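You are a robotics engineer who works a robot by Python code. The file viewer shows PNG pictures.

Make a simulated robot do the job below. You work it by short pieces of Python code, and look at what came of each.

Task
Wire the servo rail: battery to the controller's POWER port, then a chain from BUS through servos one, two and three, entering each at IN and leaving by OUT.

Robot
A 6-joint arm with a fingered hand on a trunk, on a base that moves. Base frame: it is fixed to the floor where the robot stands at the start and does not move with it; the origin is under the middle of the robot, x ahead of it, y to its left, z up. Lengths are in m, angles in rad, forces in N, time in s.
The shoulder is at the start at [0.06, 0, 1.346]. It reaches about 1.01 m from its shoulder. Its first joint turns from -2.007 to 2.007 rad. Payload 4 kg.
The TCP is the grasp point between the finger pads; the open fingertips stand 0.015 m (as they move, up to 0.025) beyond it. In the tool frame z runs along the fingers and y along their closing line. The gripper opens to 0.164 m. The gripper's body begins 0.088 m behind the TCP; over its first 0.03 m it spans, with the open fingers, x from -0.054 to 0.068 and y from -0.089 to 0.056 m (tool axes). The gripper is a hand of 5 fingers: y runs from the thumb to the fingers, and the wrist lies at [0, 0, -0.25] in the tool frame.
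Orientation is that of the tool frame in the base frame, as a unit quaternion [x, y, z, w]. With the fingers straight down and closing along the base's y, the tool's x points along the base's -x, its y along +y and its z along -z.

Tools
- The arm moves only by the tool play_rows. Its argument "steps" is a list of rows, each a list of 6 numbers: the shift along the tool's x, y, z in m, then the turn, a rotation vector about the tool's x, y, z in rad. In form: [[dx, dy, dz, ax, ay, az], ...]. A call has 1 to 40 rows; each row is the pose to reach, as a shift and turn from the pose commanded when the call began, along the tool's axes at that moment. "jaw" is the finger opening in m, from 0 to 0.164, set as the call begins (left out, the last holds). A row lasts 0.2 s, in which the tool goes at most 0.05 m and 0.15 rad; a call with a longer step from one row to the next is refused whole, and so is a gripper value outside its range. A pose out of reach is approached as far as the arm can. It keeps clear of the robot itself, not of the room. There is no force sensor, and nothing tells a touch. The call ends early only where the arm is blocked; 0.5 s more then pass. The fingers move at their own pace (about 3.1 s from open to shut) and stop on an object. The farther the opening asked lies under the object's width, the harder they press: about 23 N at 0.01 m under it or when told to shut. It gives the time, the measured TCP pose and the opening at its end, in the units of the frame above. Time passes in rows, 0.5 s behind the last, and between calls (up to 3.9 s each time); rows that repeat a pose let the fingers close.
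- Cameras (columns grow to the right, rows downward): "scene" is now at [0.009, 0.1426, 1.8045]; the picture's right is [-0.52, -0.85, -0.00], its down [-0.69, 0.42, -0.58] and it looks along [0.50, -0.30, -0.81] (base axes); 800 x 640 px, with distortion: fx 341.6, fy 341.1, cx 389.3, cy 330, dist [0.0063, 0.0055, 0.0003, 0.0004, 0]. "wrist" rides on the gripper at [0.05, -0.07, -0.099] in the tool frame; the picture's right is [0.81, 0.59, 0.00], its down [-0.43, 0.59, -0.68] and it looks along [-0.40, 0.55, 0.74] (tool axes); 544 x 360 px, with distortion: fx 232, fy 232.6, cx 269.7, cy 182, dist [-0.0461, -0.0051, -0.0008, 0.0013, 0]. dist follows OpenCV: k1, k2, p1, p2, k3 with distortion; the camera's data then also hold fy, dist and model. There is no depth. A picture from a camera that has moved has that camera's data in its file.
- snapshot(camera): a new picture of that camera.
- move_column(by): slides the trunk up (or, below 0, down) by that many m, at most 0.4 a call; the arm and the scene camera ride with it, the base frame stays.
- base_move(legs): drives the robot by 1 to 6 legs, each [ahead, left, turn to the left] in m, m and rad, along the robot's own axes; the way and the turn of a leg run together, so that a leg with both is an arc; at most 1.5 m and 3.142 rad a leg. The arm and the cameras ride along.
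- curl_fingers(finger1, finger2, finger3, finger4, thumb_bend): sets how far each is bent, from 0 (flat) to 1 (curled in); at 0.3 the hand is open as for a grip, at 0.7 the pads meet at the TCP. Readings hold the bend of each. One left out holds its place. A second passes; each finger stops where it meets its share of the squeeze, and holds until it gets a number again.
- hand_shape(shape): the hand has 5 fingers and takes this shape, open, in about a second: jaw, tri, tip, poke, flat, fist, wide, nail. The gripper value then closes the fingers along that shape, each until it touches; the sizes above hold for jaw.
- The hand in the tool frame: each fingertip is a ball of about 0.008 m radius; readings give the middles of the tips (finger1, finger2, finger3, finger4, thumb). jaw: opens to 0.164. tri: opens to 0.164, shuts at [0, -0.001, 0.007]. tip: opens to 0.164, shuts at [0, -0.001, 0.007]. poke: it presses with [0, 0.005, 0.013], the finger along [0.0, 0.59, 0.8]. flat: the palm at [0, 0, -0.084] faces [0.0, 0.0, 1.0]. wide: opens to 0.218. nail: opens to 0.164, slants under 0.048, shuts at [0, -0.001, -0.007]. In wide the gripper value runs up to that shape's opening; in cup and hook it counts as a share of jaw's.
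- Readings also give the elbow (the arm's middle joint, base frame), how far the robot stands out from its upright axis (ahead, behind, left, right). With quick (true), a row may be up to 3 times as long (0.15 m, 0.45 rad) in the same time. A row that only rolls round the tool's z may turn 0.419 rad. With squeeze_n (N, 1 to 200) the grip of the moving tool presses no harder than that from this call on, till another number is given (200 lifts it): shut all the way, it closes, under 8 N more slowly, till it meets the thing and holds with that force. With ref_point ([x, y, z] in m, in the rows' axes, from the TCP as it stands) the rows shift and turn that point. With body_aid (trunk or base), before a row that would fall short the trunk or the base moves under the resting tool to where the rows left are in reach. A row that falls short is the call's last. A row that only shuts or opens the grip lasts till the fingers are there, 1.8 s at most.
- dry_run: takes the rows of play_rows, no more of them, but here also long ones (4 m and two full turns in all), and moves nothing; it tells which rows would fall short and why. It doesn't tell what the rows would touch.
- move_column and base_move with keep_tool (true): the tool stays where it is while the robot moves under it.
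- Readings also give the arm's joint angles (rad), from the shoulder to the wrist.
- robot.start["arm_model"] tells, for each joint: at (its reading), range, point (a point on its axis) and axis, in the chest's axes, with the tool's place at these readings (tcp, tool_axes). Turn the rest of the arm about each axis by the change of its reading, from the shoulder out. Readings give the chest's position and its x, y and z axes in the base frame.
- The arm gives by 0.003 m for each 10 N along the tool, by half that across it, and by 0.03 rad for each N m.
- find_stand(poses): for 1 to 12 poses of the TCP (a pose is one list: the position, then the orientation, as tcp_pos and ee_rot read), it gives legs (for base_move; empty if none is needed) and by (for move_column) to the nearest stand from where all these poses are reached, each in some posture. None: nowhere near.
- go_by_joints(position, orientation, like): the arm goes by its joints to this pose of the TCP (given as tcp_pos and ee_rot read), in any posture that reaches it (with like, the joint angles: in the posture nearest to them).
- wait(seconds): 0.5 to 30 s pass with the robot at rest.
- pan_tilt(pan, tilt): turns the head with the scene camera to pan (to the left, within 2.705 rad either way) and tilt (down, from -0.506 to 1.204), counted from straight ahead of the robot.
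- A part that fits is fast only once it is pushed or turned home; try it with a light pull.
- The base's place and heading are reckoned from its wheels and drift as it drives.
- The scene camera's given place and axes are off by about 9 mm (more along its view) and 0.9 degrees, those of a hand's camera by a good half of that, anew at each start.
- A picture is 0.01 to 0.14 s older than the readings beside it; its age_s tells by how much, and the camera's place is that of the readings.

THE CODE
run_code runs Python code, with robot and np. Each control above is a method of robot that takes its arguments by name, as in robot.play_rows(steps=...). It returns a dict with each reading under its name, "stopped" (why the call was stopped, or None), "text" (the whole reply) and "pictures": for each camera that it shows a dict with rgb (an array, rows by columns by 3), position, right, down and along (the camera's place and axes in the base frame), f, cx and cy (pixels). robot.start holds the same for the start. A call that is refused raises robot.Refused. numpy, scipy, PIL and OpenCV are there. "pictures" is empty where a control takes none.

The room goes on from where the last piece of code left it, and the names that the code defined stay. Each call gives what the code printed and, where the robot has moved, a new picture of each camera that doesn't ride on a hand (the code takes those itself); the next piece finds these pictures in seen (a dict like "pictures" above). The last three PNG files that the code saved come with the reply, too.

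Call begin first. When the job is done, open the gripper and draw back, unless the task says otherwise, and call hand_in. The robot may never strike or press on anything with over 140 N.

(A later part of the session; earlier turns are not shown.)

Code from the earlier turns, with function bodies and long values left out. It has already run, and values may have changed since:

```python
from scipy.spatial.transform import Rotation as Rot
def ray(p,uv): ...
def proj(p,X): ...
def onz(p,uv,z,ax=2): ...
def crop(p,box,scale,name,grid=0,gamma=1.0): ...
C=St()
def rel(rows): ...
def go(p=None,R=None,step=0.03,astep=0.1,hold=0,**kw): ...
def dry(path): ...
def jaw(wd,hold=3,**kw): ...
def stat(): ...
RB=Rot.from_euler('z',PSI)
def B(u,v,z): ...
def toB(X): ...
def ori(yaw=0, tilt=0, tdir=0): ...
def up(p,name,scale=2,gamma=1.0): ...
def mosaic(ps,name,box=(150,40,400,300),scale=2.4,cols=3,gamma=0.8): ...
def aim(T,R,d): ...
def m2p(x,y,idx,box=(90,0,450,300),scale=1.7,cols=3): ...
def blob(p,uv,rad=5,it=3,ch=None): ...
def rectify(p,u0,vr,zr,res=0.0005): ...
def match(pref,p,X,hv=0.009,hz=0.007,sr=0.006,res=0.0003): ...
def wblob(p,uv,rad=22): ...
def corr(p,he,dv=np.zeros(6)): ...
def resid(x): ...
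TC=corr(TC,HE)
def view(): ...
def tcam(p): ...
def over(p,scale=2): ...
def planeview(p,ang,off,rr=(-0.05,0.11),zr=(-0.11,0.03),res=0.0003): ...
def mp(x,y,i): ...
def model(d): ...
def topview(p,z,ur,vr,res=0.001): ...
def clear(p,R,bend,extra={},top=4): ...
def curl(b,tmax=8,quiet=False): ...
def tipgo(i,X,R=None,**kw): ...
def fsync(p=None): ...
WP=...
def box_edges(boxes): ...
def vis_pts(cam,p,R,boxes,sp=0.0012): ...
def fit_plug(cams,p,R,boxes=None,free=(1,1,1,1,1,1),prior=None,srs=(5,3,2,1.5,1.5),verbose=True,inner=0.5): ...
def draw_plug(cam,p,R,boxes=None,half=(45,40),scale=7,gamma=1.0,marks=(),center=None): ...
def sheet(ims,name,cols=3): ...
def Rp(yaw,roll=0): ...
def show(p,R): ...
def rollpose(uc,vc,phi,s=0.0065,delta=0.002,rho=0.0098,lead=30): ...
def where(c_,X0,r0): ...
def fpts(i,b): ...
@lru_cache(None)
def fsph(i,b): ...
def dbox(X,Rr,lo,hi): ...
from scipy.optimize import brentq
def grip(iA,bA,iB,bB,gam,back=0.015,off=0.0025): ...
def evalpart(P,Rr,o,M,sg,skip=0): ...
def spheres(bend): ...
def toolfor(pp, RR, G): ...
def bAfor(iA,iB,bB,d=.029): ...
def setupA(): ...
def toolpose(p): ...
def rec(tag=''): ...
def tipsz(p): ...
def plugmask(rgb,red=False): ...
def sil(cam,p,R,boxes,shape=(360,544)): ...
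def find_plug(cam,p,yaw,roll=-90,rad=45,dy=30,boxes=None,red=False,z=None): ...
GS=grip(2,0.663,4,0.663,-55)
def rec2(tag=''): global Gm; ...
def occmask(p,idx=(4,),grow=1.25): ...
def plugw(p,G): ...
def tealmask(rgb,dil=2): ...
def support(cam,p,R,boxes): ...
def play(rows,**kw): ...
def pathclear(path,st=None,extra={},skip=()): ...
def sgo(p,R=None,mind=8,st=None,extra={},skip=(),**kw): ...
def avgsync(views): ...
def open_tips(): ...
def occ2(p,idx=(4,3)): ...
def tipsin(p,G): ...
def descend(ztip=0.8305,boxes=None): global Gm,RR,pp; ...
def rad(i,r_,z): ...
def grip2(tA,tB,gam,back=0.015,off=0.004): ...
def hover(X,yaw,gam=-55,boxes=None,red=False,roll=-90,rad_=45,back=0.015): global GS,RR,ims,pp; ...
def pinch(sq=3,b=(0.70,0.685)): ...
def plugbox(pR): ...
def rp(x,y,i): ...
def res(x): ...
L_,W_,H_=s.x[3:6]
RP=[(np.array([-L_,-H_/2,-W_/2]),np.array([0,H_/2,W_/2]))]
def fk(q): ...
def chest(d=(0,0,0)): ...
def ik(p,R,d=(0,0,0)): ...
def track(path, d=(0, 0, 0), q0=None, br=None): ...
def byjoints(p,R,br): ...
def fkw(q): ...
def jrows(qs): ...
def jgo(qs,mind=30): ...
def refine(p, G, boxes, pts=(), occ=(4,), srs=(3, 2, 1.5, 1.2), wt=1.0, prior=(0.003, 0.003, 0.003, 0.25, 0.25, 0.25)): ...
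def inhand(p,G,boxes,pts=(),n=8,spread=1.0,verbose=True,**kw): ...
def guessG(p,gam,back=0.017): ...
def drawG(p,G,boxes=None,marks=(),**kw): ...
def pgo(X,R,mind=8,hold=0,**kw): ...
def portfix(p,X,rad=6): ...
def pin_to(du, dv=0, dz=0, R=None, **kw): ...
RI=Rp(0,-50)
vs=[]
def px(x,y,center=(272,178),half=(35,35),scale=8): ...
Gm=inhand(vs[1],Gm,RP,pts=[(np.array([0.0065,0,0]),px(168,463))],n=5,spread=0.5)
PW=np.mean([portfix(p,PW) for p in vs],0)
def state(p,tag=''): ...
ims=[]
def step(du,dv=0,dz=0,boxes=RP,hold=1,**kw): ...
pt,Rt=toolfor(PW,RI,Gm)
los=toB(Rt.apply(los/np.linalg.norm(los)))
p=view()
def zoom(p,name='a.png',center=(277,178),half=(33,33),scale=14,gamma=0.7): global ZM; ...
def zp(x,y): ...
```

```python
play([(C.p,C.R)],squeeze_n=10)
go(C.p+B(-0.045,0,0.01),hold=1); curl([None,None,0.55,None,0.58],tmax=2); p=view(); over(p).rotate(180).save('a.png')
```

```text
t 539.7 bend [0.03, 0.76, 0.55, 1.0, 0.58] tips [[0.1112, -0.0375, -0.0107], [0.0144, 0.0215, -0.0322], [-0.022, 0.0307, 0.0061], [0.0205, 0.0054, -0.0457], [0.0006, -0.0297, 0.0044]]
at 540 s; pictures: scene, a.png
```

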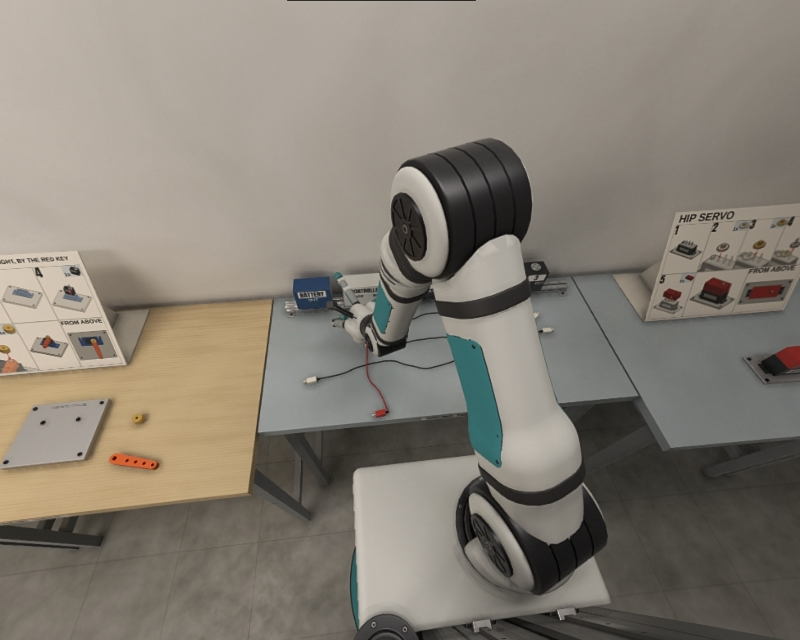

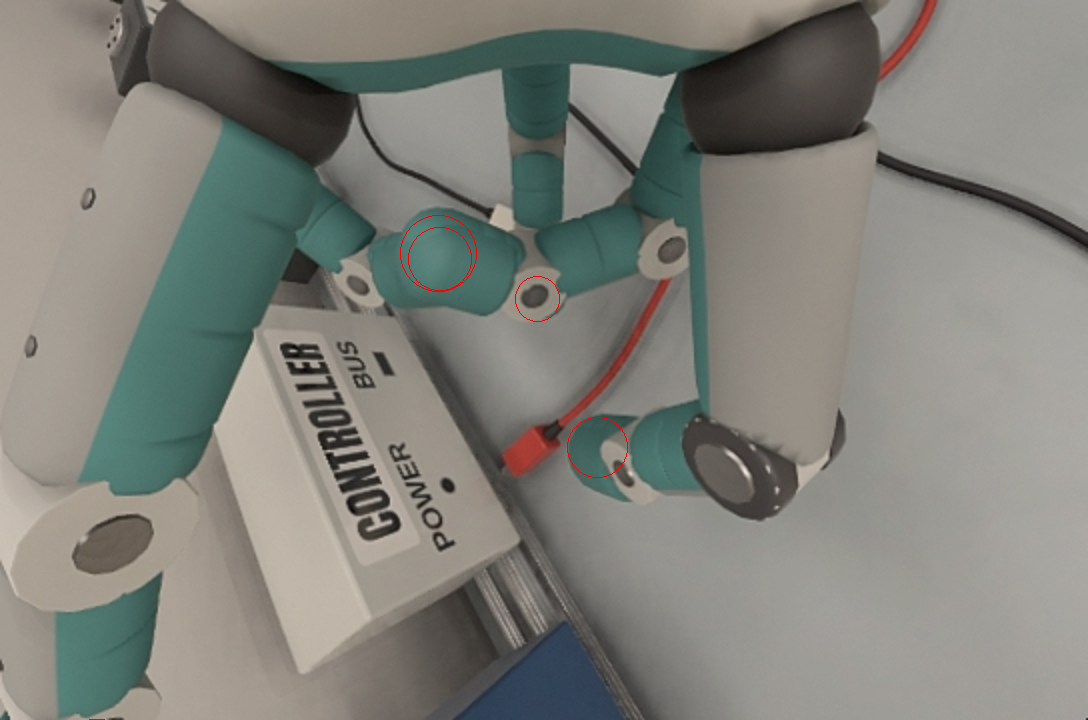

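```python
X=onz(p,(544-515/2-.5,360-465/2-.5),0.8269); print(toB(X))
pp,RR=find_plug(p,X,0,boxes=RP,red=True,dy=42,rad=20)
sheet([draw_plug(p,pp,RR,boxes=RP,scale=7)],'a.png',1)
for gam in (-35,-40,-45):
    G=grip2(rad(2,0.0225,0.008),rad(4,0.004,0.004),gam,back=0.016,off=0.003)
    for f1 in (0.0,'H'): print(gam,f1,clear(*toolfor(pp,RR,G),[f1,'H',.58,1,.72],top=6))
```

```text
[0.8142 0.0341 0.8269]
fit n 66 rms px 0.24 sd [ 0.1429  0.155  10.1482]
score 0.91
plug at [0.8134 0.0335 0.8269] yaw,pitch,roll [ -0.9   0.  -90. ]
-35 0.0 [(-32.3, 'finger1.2', 'bat'), (0.5, 'thumb_bend.1', 'bench'), (2.1, 'finger3.2', 'bench'), (2.7, 'finger4.0', 'bench'), (9.1, 'finger2.1', 'ctl'), (16.0, 'thumb_bend.2', 'ctl')]
-35 H [(0.5, 'thumb_bend.1', 'bench'), (2.1, 'finger3.2', 'bench'), (2.7, 'finger4.0', 'bench'), (9.1, 'finger2.1', 'ctl'), (11.0, 'finger1.1', 'bat'), (12.6, 'finger1.1', 'ctl')]
-40 0.0 [(-34.6, 'finger1.2', 'bat'), (0.8, 'thumb_bend.2', 'bench'), (2.3, 'finger3.2', 'bench'), (4.3, 'finger2.1', 'ctl'), (7.4, 'finger4.0', 'bench'), (16.0, 'thumb_bend.2', 'ctl')]
-40 H [(0.8, 'thumb_bend.2', 'bench'), (2.3, 'finger3.2', 'bench'), (4.3, 'finger2.1', 'ctl'), (6.3, 'finger1.1', 'bat'), (7.4, 'finger4.0', 'bench'), (9.8, 'finger1.1', 'ctl')]
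-45 0.0 [(-35.4, 'finger1.2', 'bat'), (-1.8, 'finger2.0', 'ctl'), (0.8, 'thumb_bend.2', 'bench'), (2.6, 'finger3.2', 'bench'), (12.0, 'finger4.0', 'bench'), (16.1, 'thumb_bend.2', 'ctl')]
-45 H [(-1.8, 'finger2.0', 'ctl'), (0.8, 'thumb_bend.2', 'bench'), (1.2, 'finger1.0', 'bat'), (2.6, 'finger3.2', 'bench'), (7.4, 'finger1.1', 'ctl'), (12.0, 'finger4.0', 'bench')]
at 540 s; pictures: a.png
```

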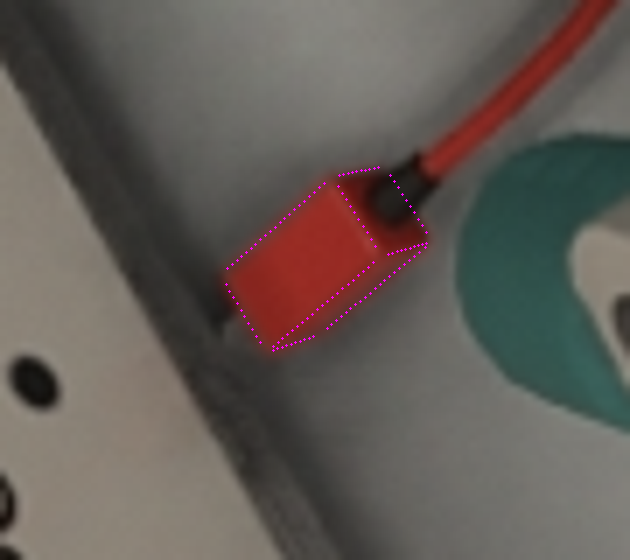

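```python
rX=pp
go(C.p+B(-0.05,0,0.05))
def setup(f1hook=False):
    curl([None,None,0.5,None,0.5],quiet=True,tmax=3); curl([None,None,None,0.55,None],quiet=True)
    C.r=robot.hand_shape(shape='poke'); C.r=robot.wait(seconds=4)
    curl([None if f1hook else 0,None,0.5,None,0.55],quiet=True); curl([None,None,None,1.0,None],quiet=True); curl([None,None,0.57,None,0.71])
setup(True); ST=['H','H',0.6,1.0,0.72]
p=view(); over(p).rotate(180).save('a.png')
```

```text
t 570.9 bend [0.75, 0.76, 0.56, 1.0, 0.72] tips [[0.0265, -0.0084, -0.0318], [0.0144, 0.0215, -0.0322], [-0.0217, 0.0303, 0.0065], [0.0198, 0.0065, -0.0473], [-0.0005, -0.0017, 0.0023]]
at 571 s; pictures: scene, a.png
```

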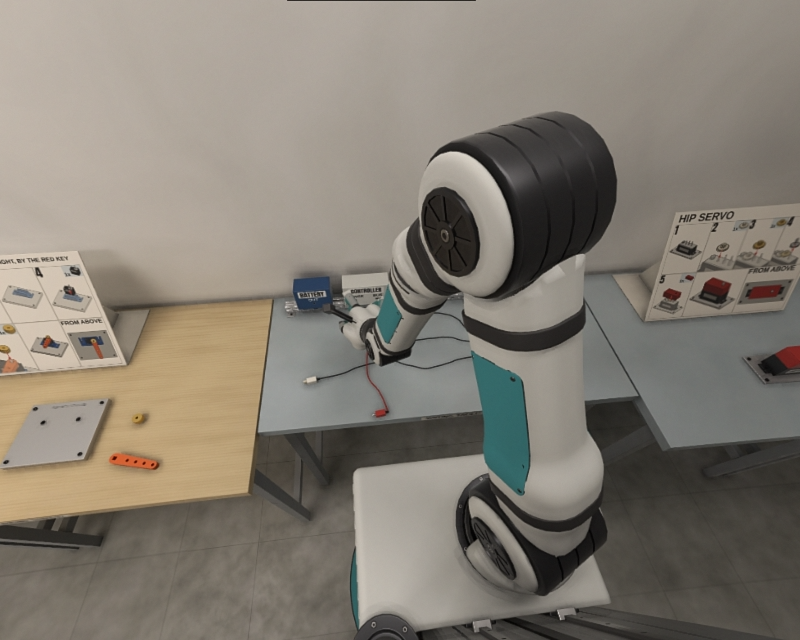

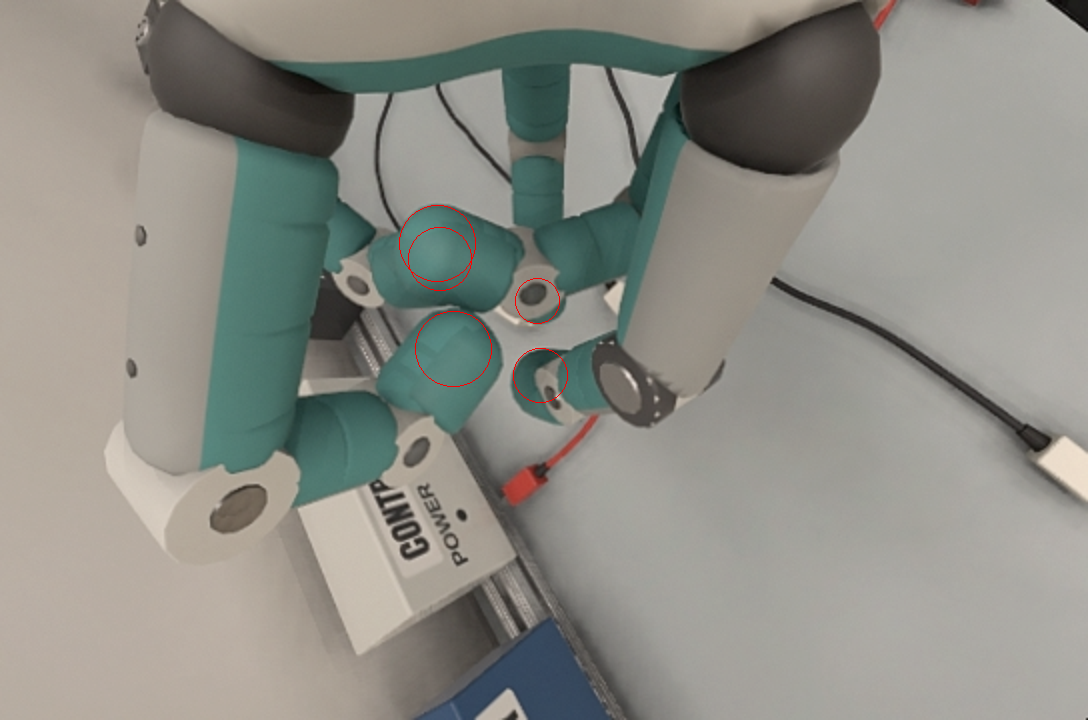

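```python
def hover(X,yaw,gam=-40,boxes=None,red=False,rad_=30,back=0.016,roll=-90,mind=8):
    global GS,pp,RR,ims,HW
    boxes=boxes or WP; HW=boxes[0][1][2]
    tB=np.array(C.r['fingertips'][4]); tB[0]=0
    rA=brentq(lambda r_:np.linalg.norm(rad(2,r_,0.0075)-tB)-(2*HW+0.0145),0.005,0.04)
    GS=grip2(rad(2,rA,0.0075),tB,gam,back=back,off=0.003); print('eps %.1f rA %.4f'%(np.degrees(np.arcsin(-GS[1][2,2])),rA))
    RR=Rp(yaw,roll); pt,Rt=toolfor(X,Rp(yaw,-90),GS); f=RR.apply([1,0,0])
    if np.linalg.norm((pt-C.p)[:2])>0.08 or (Rt*C.R.inv()).magnitude()>0.3: sgo(pt-f*0.04+[0,0,0.07],Rt,astep=0.12,mind=mind)
    sgo(pt-f*0.036+[0,0,0.025],Rt,hold=2,mind=mind); p=view()
    pp,RR=find_plug(p,X,yaw,roll=roll,rad=rad_,boxes=boxes,red=red); fsync(p); ims=[draw_plug(p,pp,RR,boxes=boxes,scale=5)]
    return p
def descend(ztip=0.8300,boxes=None,occ=(4,3)):
    global pp,RR,Gm
    def target():
        yaw=(RB.inv()*RR).as_euler('ZYX',degrees=True)[0]
        pt,Rt=toolfor(pp,Rp(yaw,-90),GS); pt[2]=ztip-Rt.apply(GS[0]+GS[1]@[-.016,-.003,0])[2]; return pt,Rt,Rp(yaw,-90).apply([0,0,1])
    pt,Rt,sd=target(); go(pt+sd*0.005+[0,0,0.022],Rt); vs=[]; fits=[]
    for dz in (0.011,0.008,0.005):
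        go(pt+sd*0.005+[0,0,dz],Rt,hold=1); p=view(); p['occ']=occ2(p,occ); vs.append(p)
        fits.append(fit_plug([p],pp,RR,boxes=boxes,free=(1,1,0,0,0,1),verbose=False,srs=(3,2,1.5),prior=[.002,.002,.002,.05,.05,.05]))
    print('sync',(avgsync(vs)*1e3).round(1),'fits',[toB(f[0]).round(4).tolist() for f in fits])
    pp=np.mean([f[0] for f in fits]+[pp],0); RR=Rot.concatenate([f[1] for f in fits]+[RR]).mean(); show(pp,RR)
    pt,Rt,sd=target(); t0=np.array(C.r['fingertips'])
    go(pt+sd*0.004+[0,0,0.002],Rt); go(pt+sd*0.002,Rt,hold=1); p=rec('low'); print('tips z',tipsz(p),'moved',np.abs(np.array(C.r['fingertips'])-t0).max(1))
    Gm=(C.R.inv().apply(pp-C.p),(C.R.inv()*RR).as_matrix()); print(tipsin(p,Gm))
    return p
def pinch(sq=5,b=0.70):
    play([(C.p,C.R)],squeeze_n=sq); C.r=robot.curl_fingers(finger3=b); p=rec('close')
    for _ in range(5):
        if np.linalg.norm(p['tips'][2]-p['tips'][4])<2*HW+0.0155: break
        C.r=robot.wait(seconds=0.5); p=rec('wait')
    go(C.p+[0,0,0.008],step=0.008); p=rec('lifted')
    print('dist %.1f'%(1e3*np.linalg.norm(p['tips'][2]-p['tips'][4]))); return p
curl([None,None,0.55,None,0.60],tmax=2,quiet=True); curl([None,None,0.595,None,0.675],tmax=3); ST=['H','H',0.6,1.0,0.69]
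p=hover(rX,-1,gam=-38,boxes=RP,red=True,back=0.017)
print(clear(*toolfor(pp,RR,GS),ST,top=7))
p=descend(boxes=RP,occ=(4,3,0)); sheet(ims,'a.png',2)
```

```text
t 576.1 bend [0.75, 0.76, 0.59, 1.0, 0.67] tips [[0.0265, -0.0084, -0.0318], [0.0144, 0.0215, -0.0322], [-0.0179, 0.0253, 0.0069], [0.0198, 0.0065, -0.0473], [-0.0001, -0.0099, 0.002]]
eps 11.8 rA 0.0176
fit n 74 rms px 0.16 sd [ 0.1086  0.1573 11.6486]
score 0.91
plug at [0.8118 0.0348 0.8269] yaw,pitch,roll [ -0.2   0.  -90. ]
[(-1.7, 'thumb_bend.2', 'bench'), (1.1, 'finger3.2', 'bench'), (5.3, 'finger1.1', 'ctl'), (5.6, 'finger1.0', 'bat'), (5.6, 'finger4.0', 'bench'), (10.4, 'finger2.1', 'ctl'), (17.1, 'thumb_bend.2', 'ctl')]
sync [-0.6  0.7 -0.1] fits [[0.8125, 0.0357, 0.8269], [0.813, 0.0352, 0.8269], [0.8142, 0.033, 0.8269]]
plug at [0.8129 0.0347 0.8269] yaw,pitch,roll [ -0.5   0.  -90. ]
low t 582.7 err [-0.5 -0.2 -0.2] bend [0.75, 0.76, 0.59, 1.0, 0.67] [-0.0179, 0.0253, 0.0069] [-0.0001, -0.0099, 0.002]
tips z [0.8297 0.8297] moved [0. 0. 0. 0. 0.]
[[-21.2, -3.1, -24.2], [-17.1, -3.0, 15.4]]
at 583 s; pictures: scene, a.png
```

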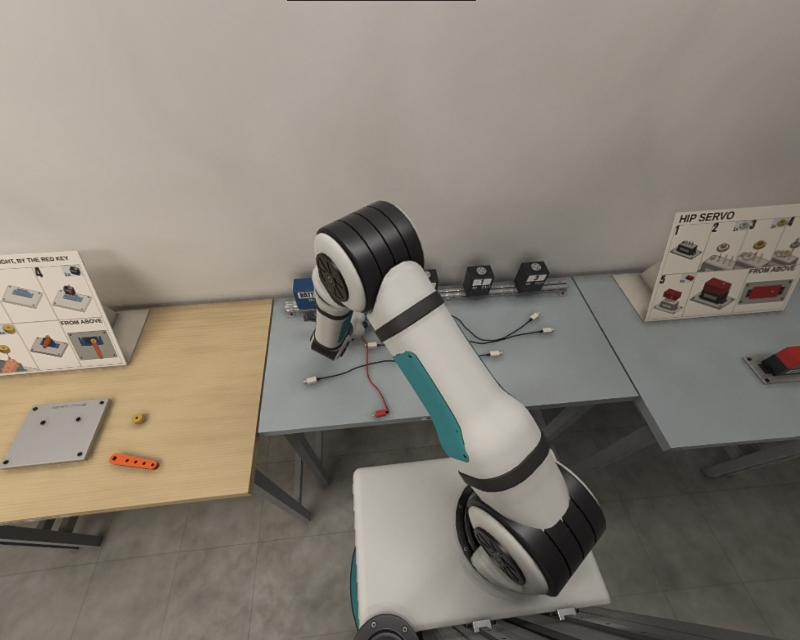

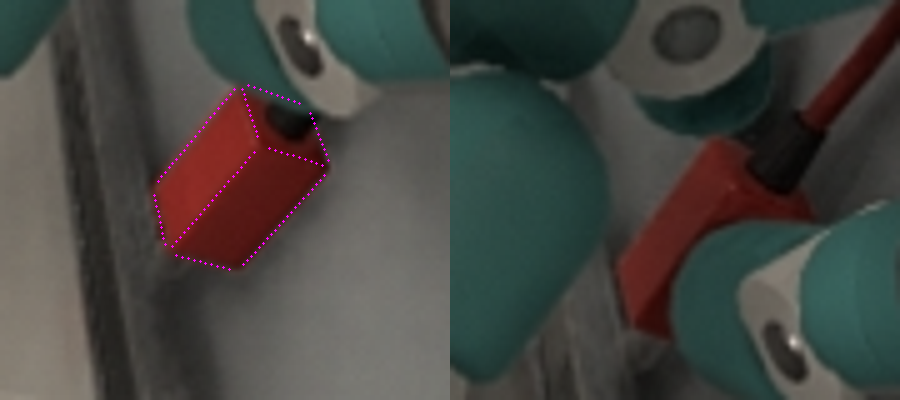

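```python
go(C.p+[0,0,-0.0006],hold=1); p=rec('lower'); print(tipsz(p))
p=pinch(sq=5,b=0.70); C.r=robot.wait(seconds=1.0); p=rec('wait'); sheet(ims[2:],'a.png',4)
```

```text
lower t 583.2 err [-0.6 -0.1  0.5] bend [0.75, 0.76, 0.59, 1.0, 0.67] [-0.0179, 0.0253, 0.0069] [-0.0001, -0.0099, 0.002]
[0.8298 0.8299]
close t 584.8 err [-0.6 -0.1  0.5] bend [0.75, 0.76, 0.6, 1.0, 0.67] [-0.0157, 0.0218, 0.0072] [0.0001, -0.0095, 0.0022]
wait t 585.3 err [-0.6 -0.1  0.5] bend [0.75, 0.76, 0.62, 1.0, 0.67] [-0.0148, 0.0203, 0.0066] [0.0001, -0.0095, 0.0022]
wait t 585.8 err [-0.6 -0.1  0.5] bend [0.75, 0.76, 0.62, 1.0, 0.67] [-0.013, 0.0185, 0.0069] [0.0001, -0.0095, 0.0022]
wait t 586.3 err [-0.6 -0.1  0.5] bend [0.75, 0.76, 0.64, 1.0, 0.67] [-0.0117, 0.0177, 0.006] [0.0001, -0.0095, 0.0022]
wait t 586.8 err [-0.6 -0.1  0.5] bend [0.75, 0.76, 0.64, 1.0, 0.67] [-0.0108, 0.0157, 0.0074] [0.0003, -0.0102, 0.0018]
wait t 587.3 err [-0.6 -0.1  0.5] bend [0.75, 0.76, 0.64, 1.0, 0.67] [-0.0102, 0.0146, 0.0081] [0.001, -0.0093, 0.002]
lifted t 588.2 err [-0.3 -0.5  1.1] bend [0.75, 0.76, 0.64, 1.0, 0.67] [-0.0102, 0.0146, 0.0081] [-0.0002, -0.0097, 0.0039]
dist 26.6
wait t 589.2 err [-0.2 -0.4  1.3] bend [0.75, 0.76, 0.65, 1.0, 0.67] [-0.0094, 0.0147, 0.0091] [-0.0002, -0.0097, 0.0039]
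at 589 s; pictures: scene, a.png
```

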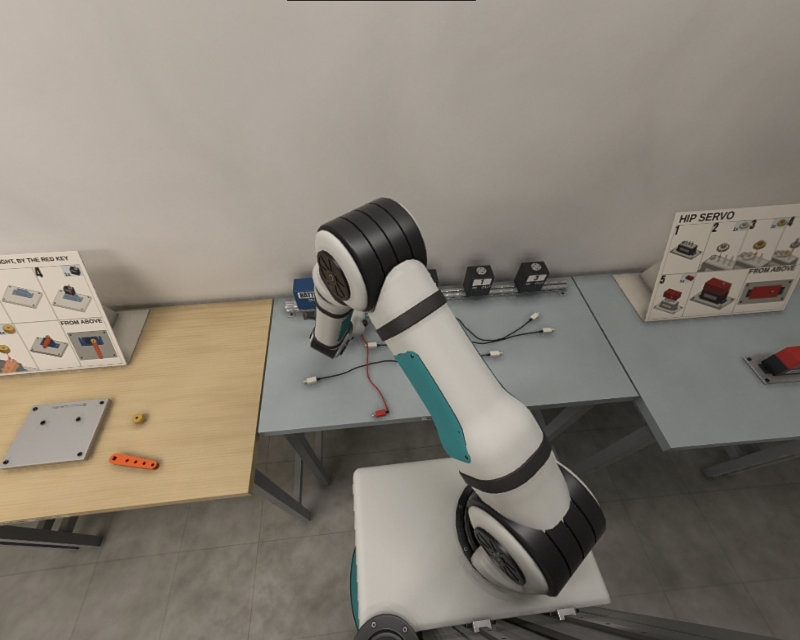

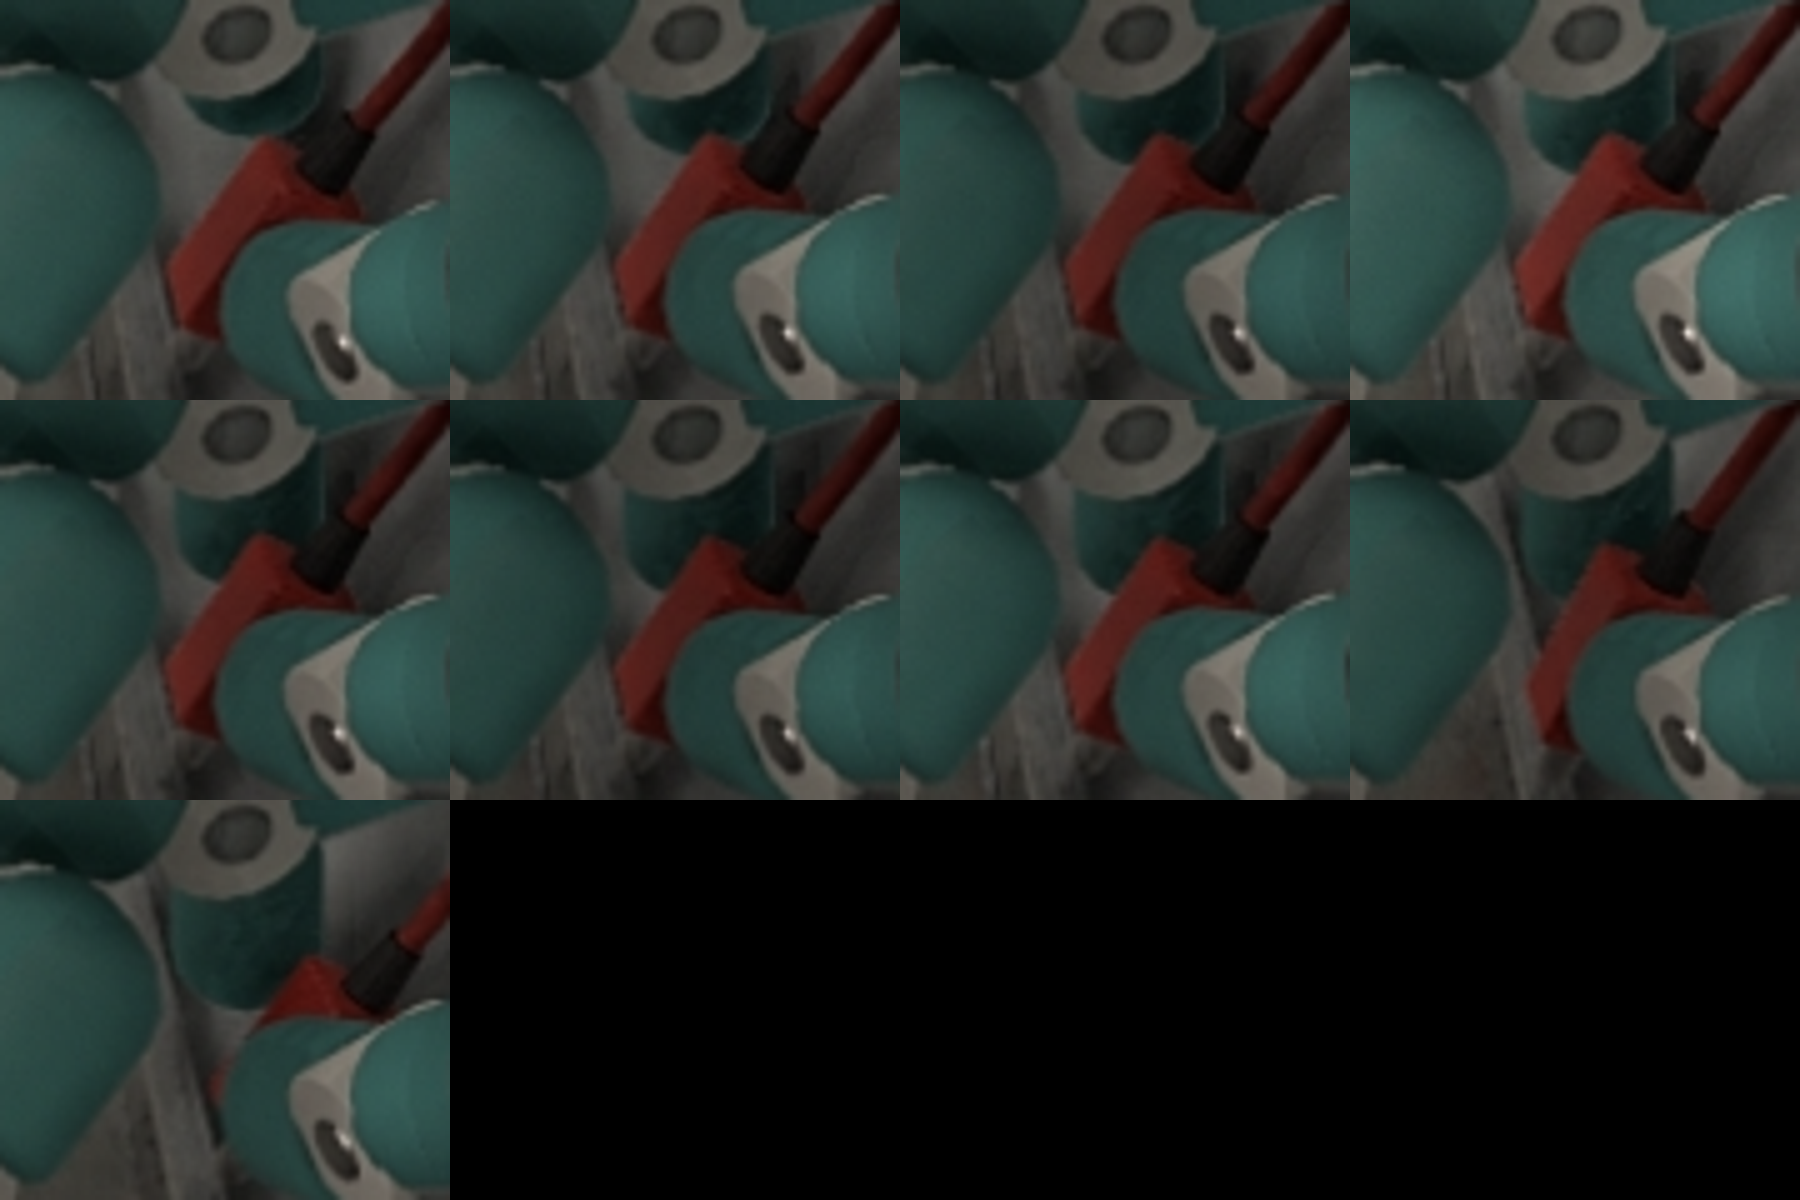

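```python
play([(C.p,C.R)],squeeze_n=12); curl([None,None,0.595,None,None],tmax=2)
go(C.p+[0,0,0.012]); p=hover(pp,0,gam=-38,boxes=RP,red=True,back=0.016,rad_=20)
p=descend(ztip=0.8298,boxes=RP,occ=(4,3,0))
C.r=robot.curl_fingers(finger3=0.72); p=rec('close'); print(np.linalg.norm(p['tips'][2]-p['tips'][4]))
go(C.p+[0,0,0.005]); p=rec('lift')
C.r=robot.wait(seconds=2.0); p=rec('wait'); print(np.linalg.norm(p['tips'][2]-p['tips'][4]))
sheet(ims[1:],'a.png',4)
```

```text
t 591.6 bend [0.75, 0.76, 0.59, 1.0, 0.68] tips [[0.0265, -0.0084, -0.0318], [0.0144, 0.0215, -0.0322], [-0.0172, 0.0247, 0.0064], [0.0198, 0.0065, -0.0473], [0.0004, -0.0103, 0.0034]]
eps 8.8 rA 0.0174
fit n 75 rms px 0.21 sd [ 0.1137  0.1489 11.1247]
score 0.88
plug at [0.813  0.0351 0.8269] yaw,pitch,roll [ -1.2   0.  -90. ]
sync [ 0.5 -0.4  0.6] fits [[0.8129, 0.0333, 0.8269], [0.8138, 0.0336, 0.8269], [0.8133, 0.0327, 0.8269]]
plug at [0.8133 0.0337 0.8269] yaw,pitch,roll [ -1.3  -0.  -90. ]
low t 597.0 err [-1.6 -0.  -1.1] bend [0.75, 0.76, 0.59, 1.0, 0.67] [-0.017, 0.0252, 0.0073] [0.0004, -0.0095, 0.0032]
tips z [0.8287 0.8295] moved [0.     0.     0.0009 0.     0.0008]
[[-18.9, -2.7, -24.0], [-15.8, -3.6, 14.9]]
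close t 597.9 err [-1.7 -0.2 -1.3] bend [0.75, 0.76, 0.61, 1.0, 0.68] [-0.0151, 0.0212, 0.0079] [-0.0007, -0.0097, 0.0041]
0.034301749226533625
lift t 598.7 err [ 0.4  0.7 -1.3] bend [0.75, 0.76, 0.61, 1.0, 0.68] [-0.0162, 0.021, 0.0082] [-0.0007, -0.0097, 0.0041]
wait t 600.7 err [ 0.5  0.8 -1.2] bend [0.75, 0.76, 0.61, 1.0, 0.68] [-0.0162, 0.021, 0.0082] [-0.0007, -0.0097, 0.0041]
0.03463452035181085
at 601 s; pictures: scene, a.png
```

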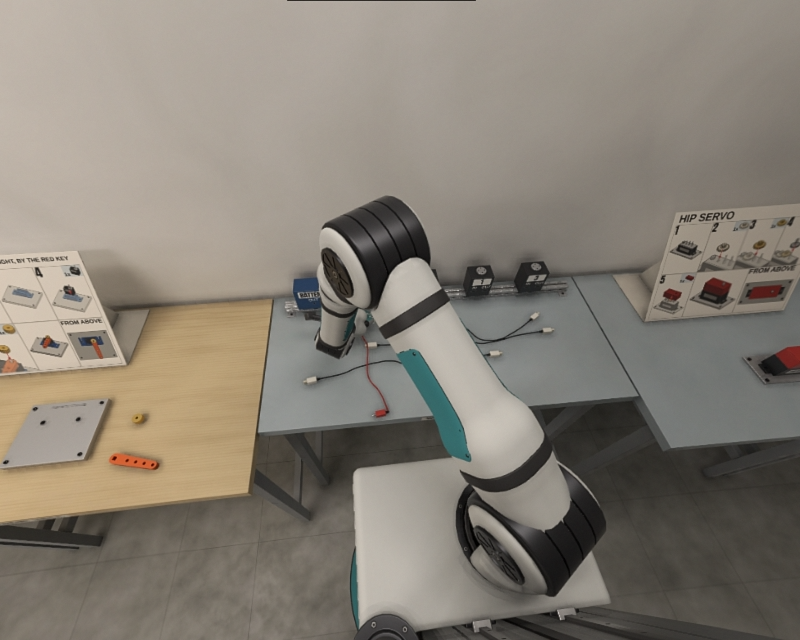

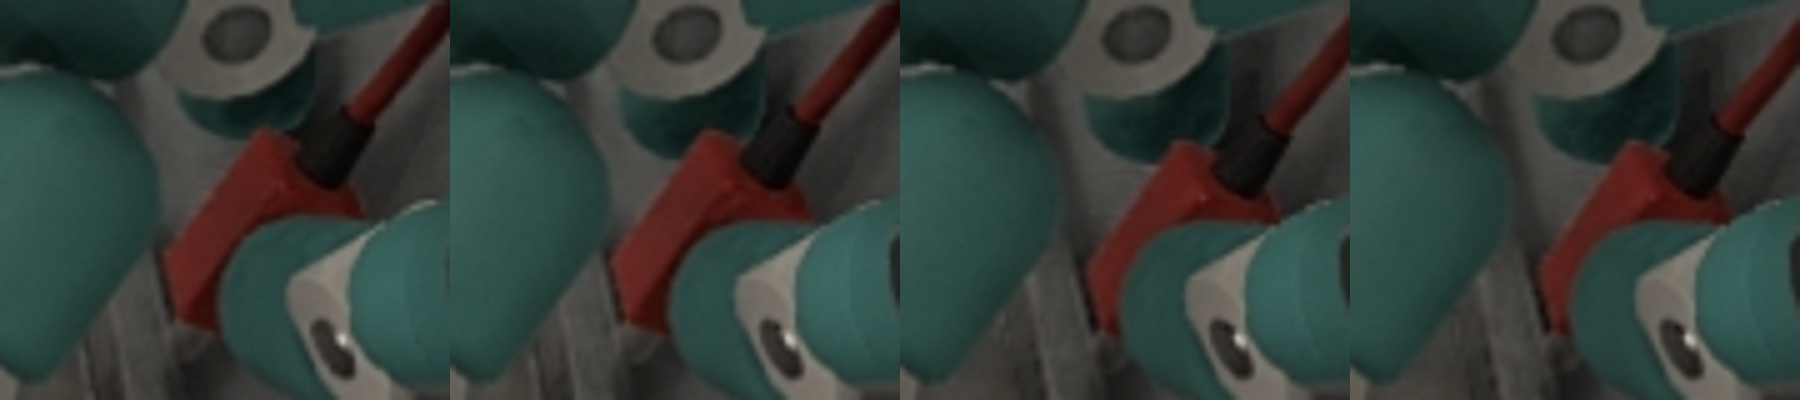

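```python
ims=[]; p=view(); print(tipsz(p))
curl([None,None,0.605,None,None],tmax=1)
go(C.p+[0,0,-0.0038],hold=1); p=rec('low'); print(tipsz(p))
def dist(p): return 1e3*np.linalg.norm(p['tips'][2]-p['tips'][4])
C.r=robot.curl_fingers(finger3=0.72); p=rec('close'); print(dist(p))
if dist(p)<28:
    go(C.p+[0,0,0.005]); p=rec('lift')
    C.r=robot.wait(seconds=2.0); p=rec('wait'); print(dist(p))
sheet(ims,'a.png',4)
```

```text
[0.832 0.833]
t 602.4 bend [0.75, 0.76, 0.6, 1.0, 0.68] tips [[0.0265, -0.0084, -0.0318], [0.0144, 0.0215, -0.0322], [-0.0178, 0.0236, 0.0063], [0.0198, 0.0065, -0.0473], [-0.0007, -0.0097, 0.0041]]
low t 602.9 err [-0.3 -0.6 -0.7] bend [0.75, 0.76, 0.6, 1.0, 0.68] [-0.0178, 0.0236, 0.0063] [-0.0007, -0.0097, 0.0041]
[0.8296 0.8295]
close t 604.2 err [-0.5 -0.7 -0.7] bend [0.75, 0.76, 0.64, 1.0, 0.68] [-0.0113, 0.0154, 0.0077] [-0.0007, -0.0097, 0.0041]
27.48326763687317
lift t 604.9 err [-0.7  0.9 -2.1] bend [0.75, 0.76, 0.65, 1.0, 0.67] [-0.0077, 0.0129, 0.0089] [0.0009, -0.0086, 0.0016]
wait t 606.9 err [-0.6  0.9 -2.1] bend [0.75, 0.76, 0.66, 1.0, 0.68] [-0.0092, 0.0115, 0.0089] [-0.0001, -0.012, 0.0053]
25.456236956785265
at 607 s; pictures: scene, a.png
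```

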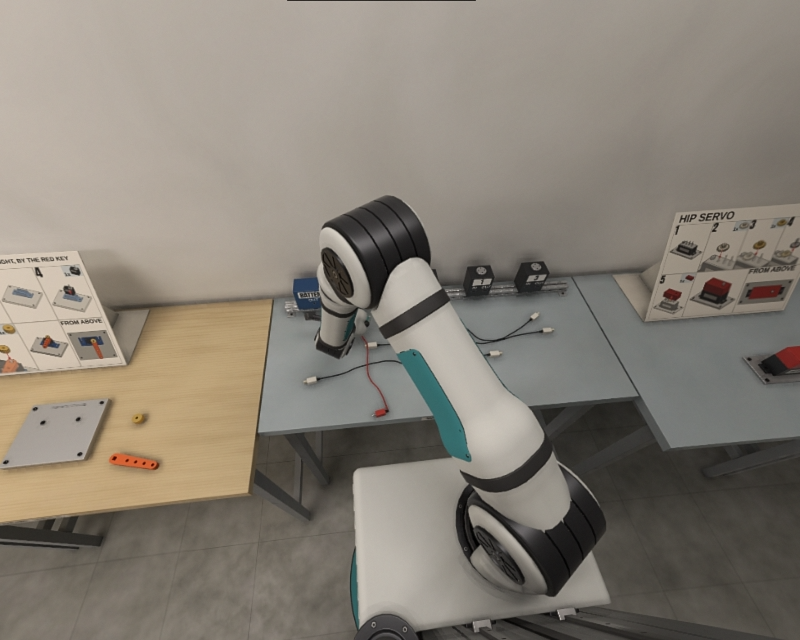

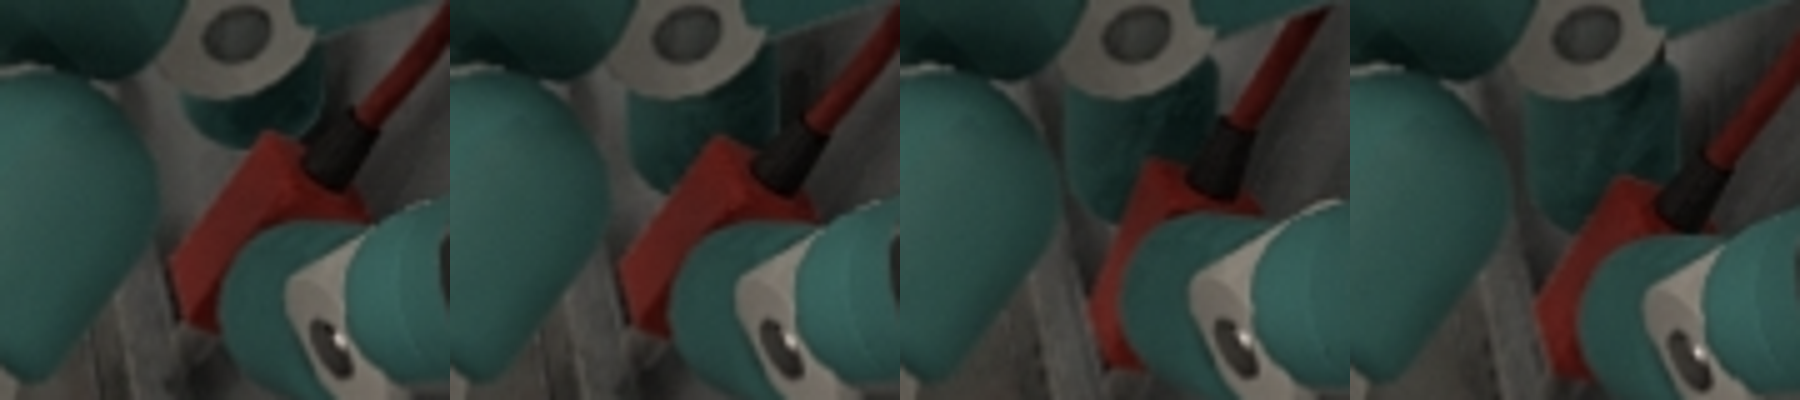

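```python
ims=[]
go(C.p+B(-0.03,0,0.004),step=0.01); p=rec('back'); print(dist(p))
for _ in range(3):
    C.r=robot.wait(seconds=2.0); p=rec('wait'); print(dist(p))
sheet(ims,'a.png',4)
```

```text
back t 608.0 err [-0.3  0.3 -1. ] bend [0.75, 0.76, 0.66, 1.0, 0.68] [-0.0092, 0.0115, 0.0089] [-0.0001, -0.012, 0.0053]
25.456236956785265
wait t 610.0 err [-0.1  0.1 -1.3] bend [0.75, 0.76, 0.66, 1.0, 0.68] [-0.0092, 0.0115, 0.0089] [-0.0001, -0.012, 0.0053]
25.456236956785265
wait t 612.0 err [-0.1  0.1 -1.3] bend [0.75, 0.76, 0.66, 1.0, 0.68] [-0.0092, 0.0115, 0.0089] [-0.0001, -0.012, 0.0053]
25.456236956785265
wait t 614.0 err [-0.1  0.1 -1.3] bend [0.75, 0.76, 0.66, 1.0, 0.68] [-0.0092, 0.0115, 0.0089] [-0.0001, -0.012, 0.0053]
25.456236956785265
at 614 s; pictures: scene, a.png
```

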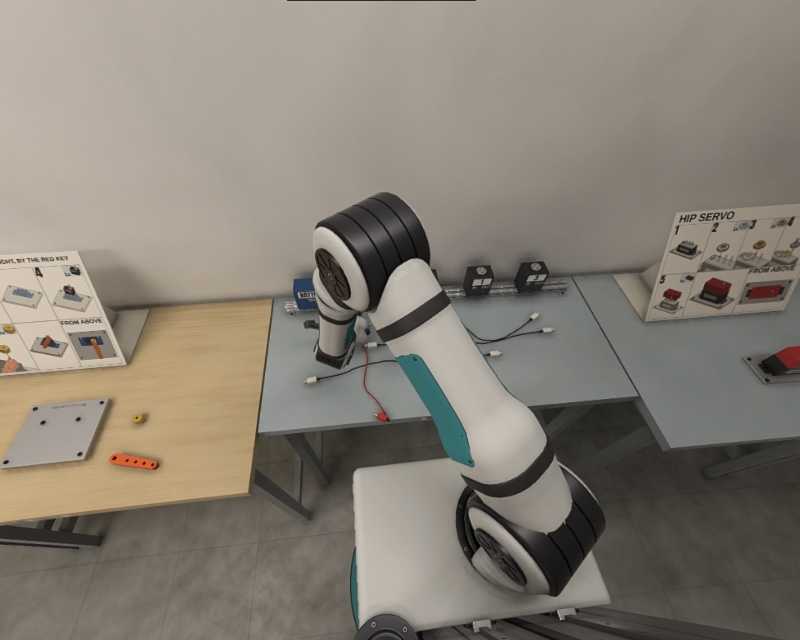

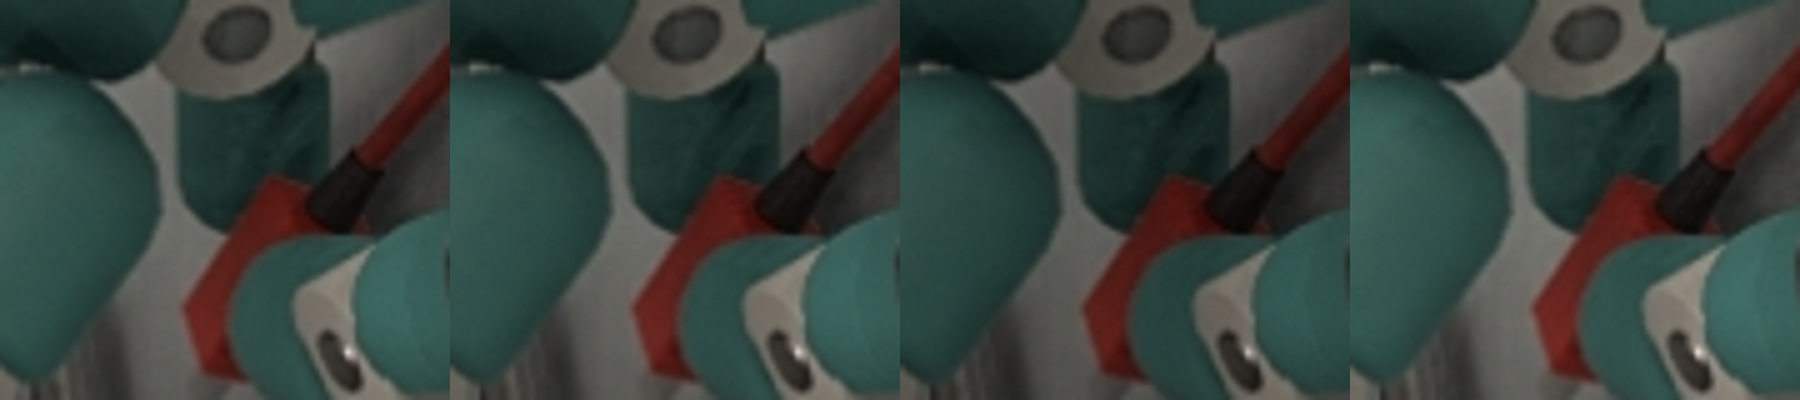

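```python
Gm=guessG(p,-36,back=0.016); PW=B(0.8161,0.0343,0.8698)
go(C.p+B(0.004,0,0.03),step=0.01)
RI=Rp(0,-60); ST=['H','H',0.66,1.0,0.68]
print(clear(*toolfor(PW,RI,Gm),ST,top=4))
pgo(PW+B(-0.022,0,0),RI,hold=3,mind=5,astep=0.06); p=view(); state(p)
zoom(p,center=(273,168),half=(36,36),scale=13)
```

```text
[(6.5, 'thumb_bend.2', 'ctl'), (8.7, 'finger2.1', 'ctl'), (8.9, 'finger1.1', 'ctl'), (9.4, 'finger3.2', 'ctl')]
 err [-1.2 -0.1 -1.7] tips [[-9.2, 11.5, 8.9], [-0.1, -12.0, 5.3]]
at 618 s; pictures: scene, a.png
```

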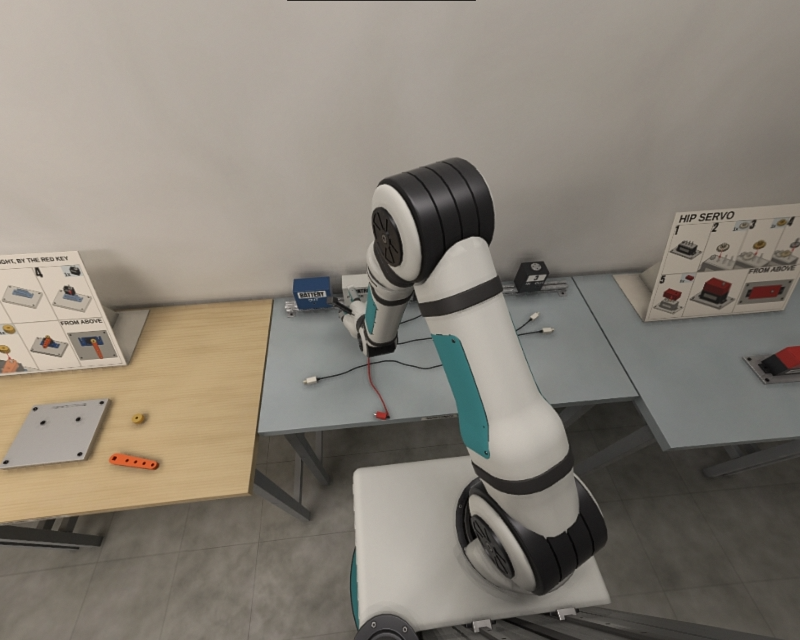

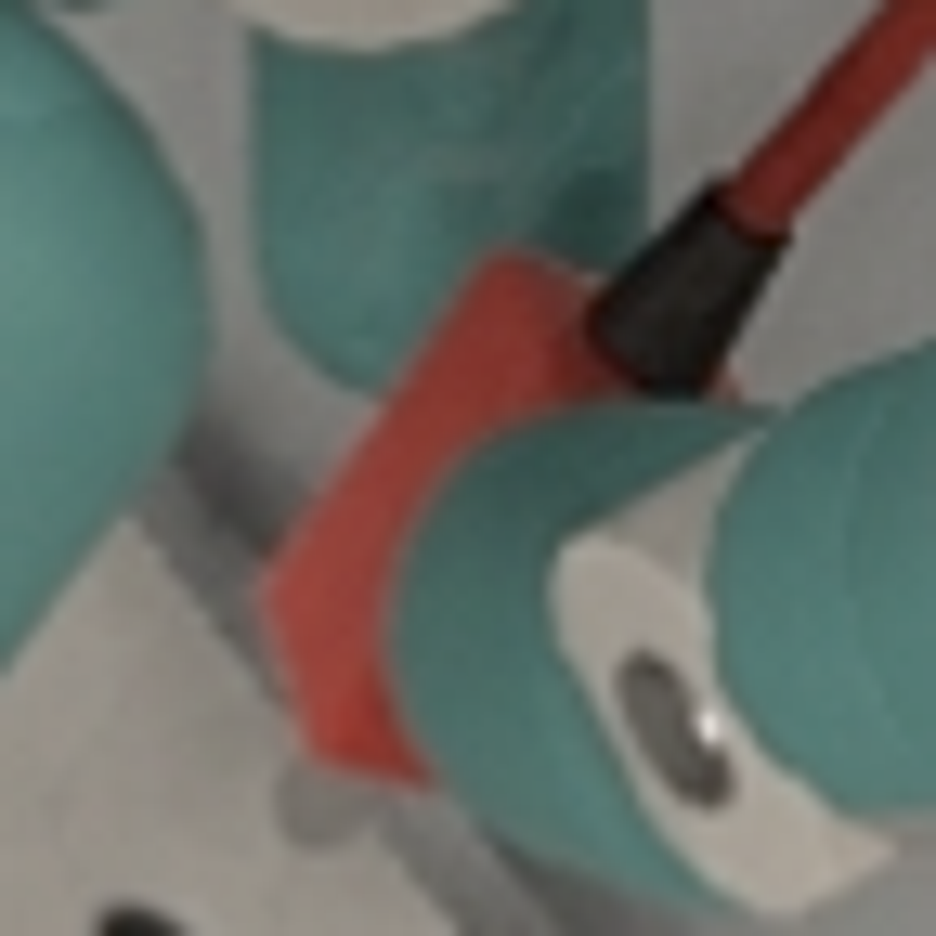

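```python
def clickfit(p,G,pts,boxes,edges=True,**kw):
    pts=[(np.array(X,float),zp(*xy)) for X,xy in pts]
    for srs in ([(),(1.5,1.2)] if edges else [()]):
        G,s=refine(p,G,boxes,pts,srs=srs,prior=(.01,.01,.01,.5,.5,.5),**kw)
        print('res',[np.round(proj(TC,G[0]+G[1]@X)-uv,1).tolist() for X,uv in pts]); print('  tip',((G[0]+G[1]@[.009,0,0])*1e3).round(1),'ypr',(RB.inv()*p['Rt']*Rot.from_matrix(G[1])).as_euler('ZYX',degrees=True).round(1),tipsin(p,G))
    return G
hy,hz=H_/2,W_/2
pts=[((-L_,-hy,-hz),(497,240)),((0,-hy,-hz),(256,595)),((0,-hy,hz),(312,767)),((0.0065,0,0),(322,800)),((-L_-0.008,0,0),(754,210))]
G1=clickfit(p,Gm,pts,RP,wt=0.05,edges=False)
Gm=clickfit(p,Gm,pts,RP)
sheet([drawG(p,G_,RP,marks=[PW],scale=8,half=(40,40),gamma=0.8,center=(273,163)) for G_ in (G1,Gm)],'a.png',2)
```

```text
res [[-0.5, 0.8], [0.2, -0.0], [-0.1, -0.0], [-0.1, -0.0], [0.4, -0.2]]
  tip [10.1 -2.2 27.5] ypr [  2.7  -2.  -60.6] [[-16.8, -1.9, -15.5], [-15.3, -2.2, 9.9]]
res [[-0.3, 0.4], [0.2, -0.2], [-0.2, 0.3], [-0.1, 0.0], [1.0, -0.5]]
  tip [ 9.5 -1.1 29.6] ypr [  3.3  -3.  -60.6] [[-18.2, -3.4, -13.4], [-16.3, -3.6, 12.0]]
res [[-0.1, 0.2], [0.2, -0.2], [-0.2, 0.3], [-0.1, 0.1], [1.3, -0.7]]
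  tip [ 9.2 -0.6 30.3] ypr [  3.3  -2.7 -60.6] [[-18.6, -3.8, -12.8], [-16.8, -4.0, 12.6]]
at 618 s; pictures: a.png
```

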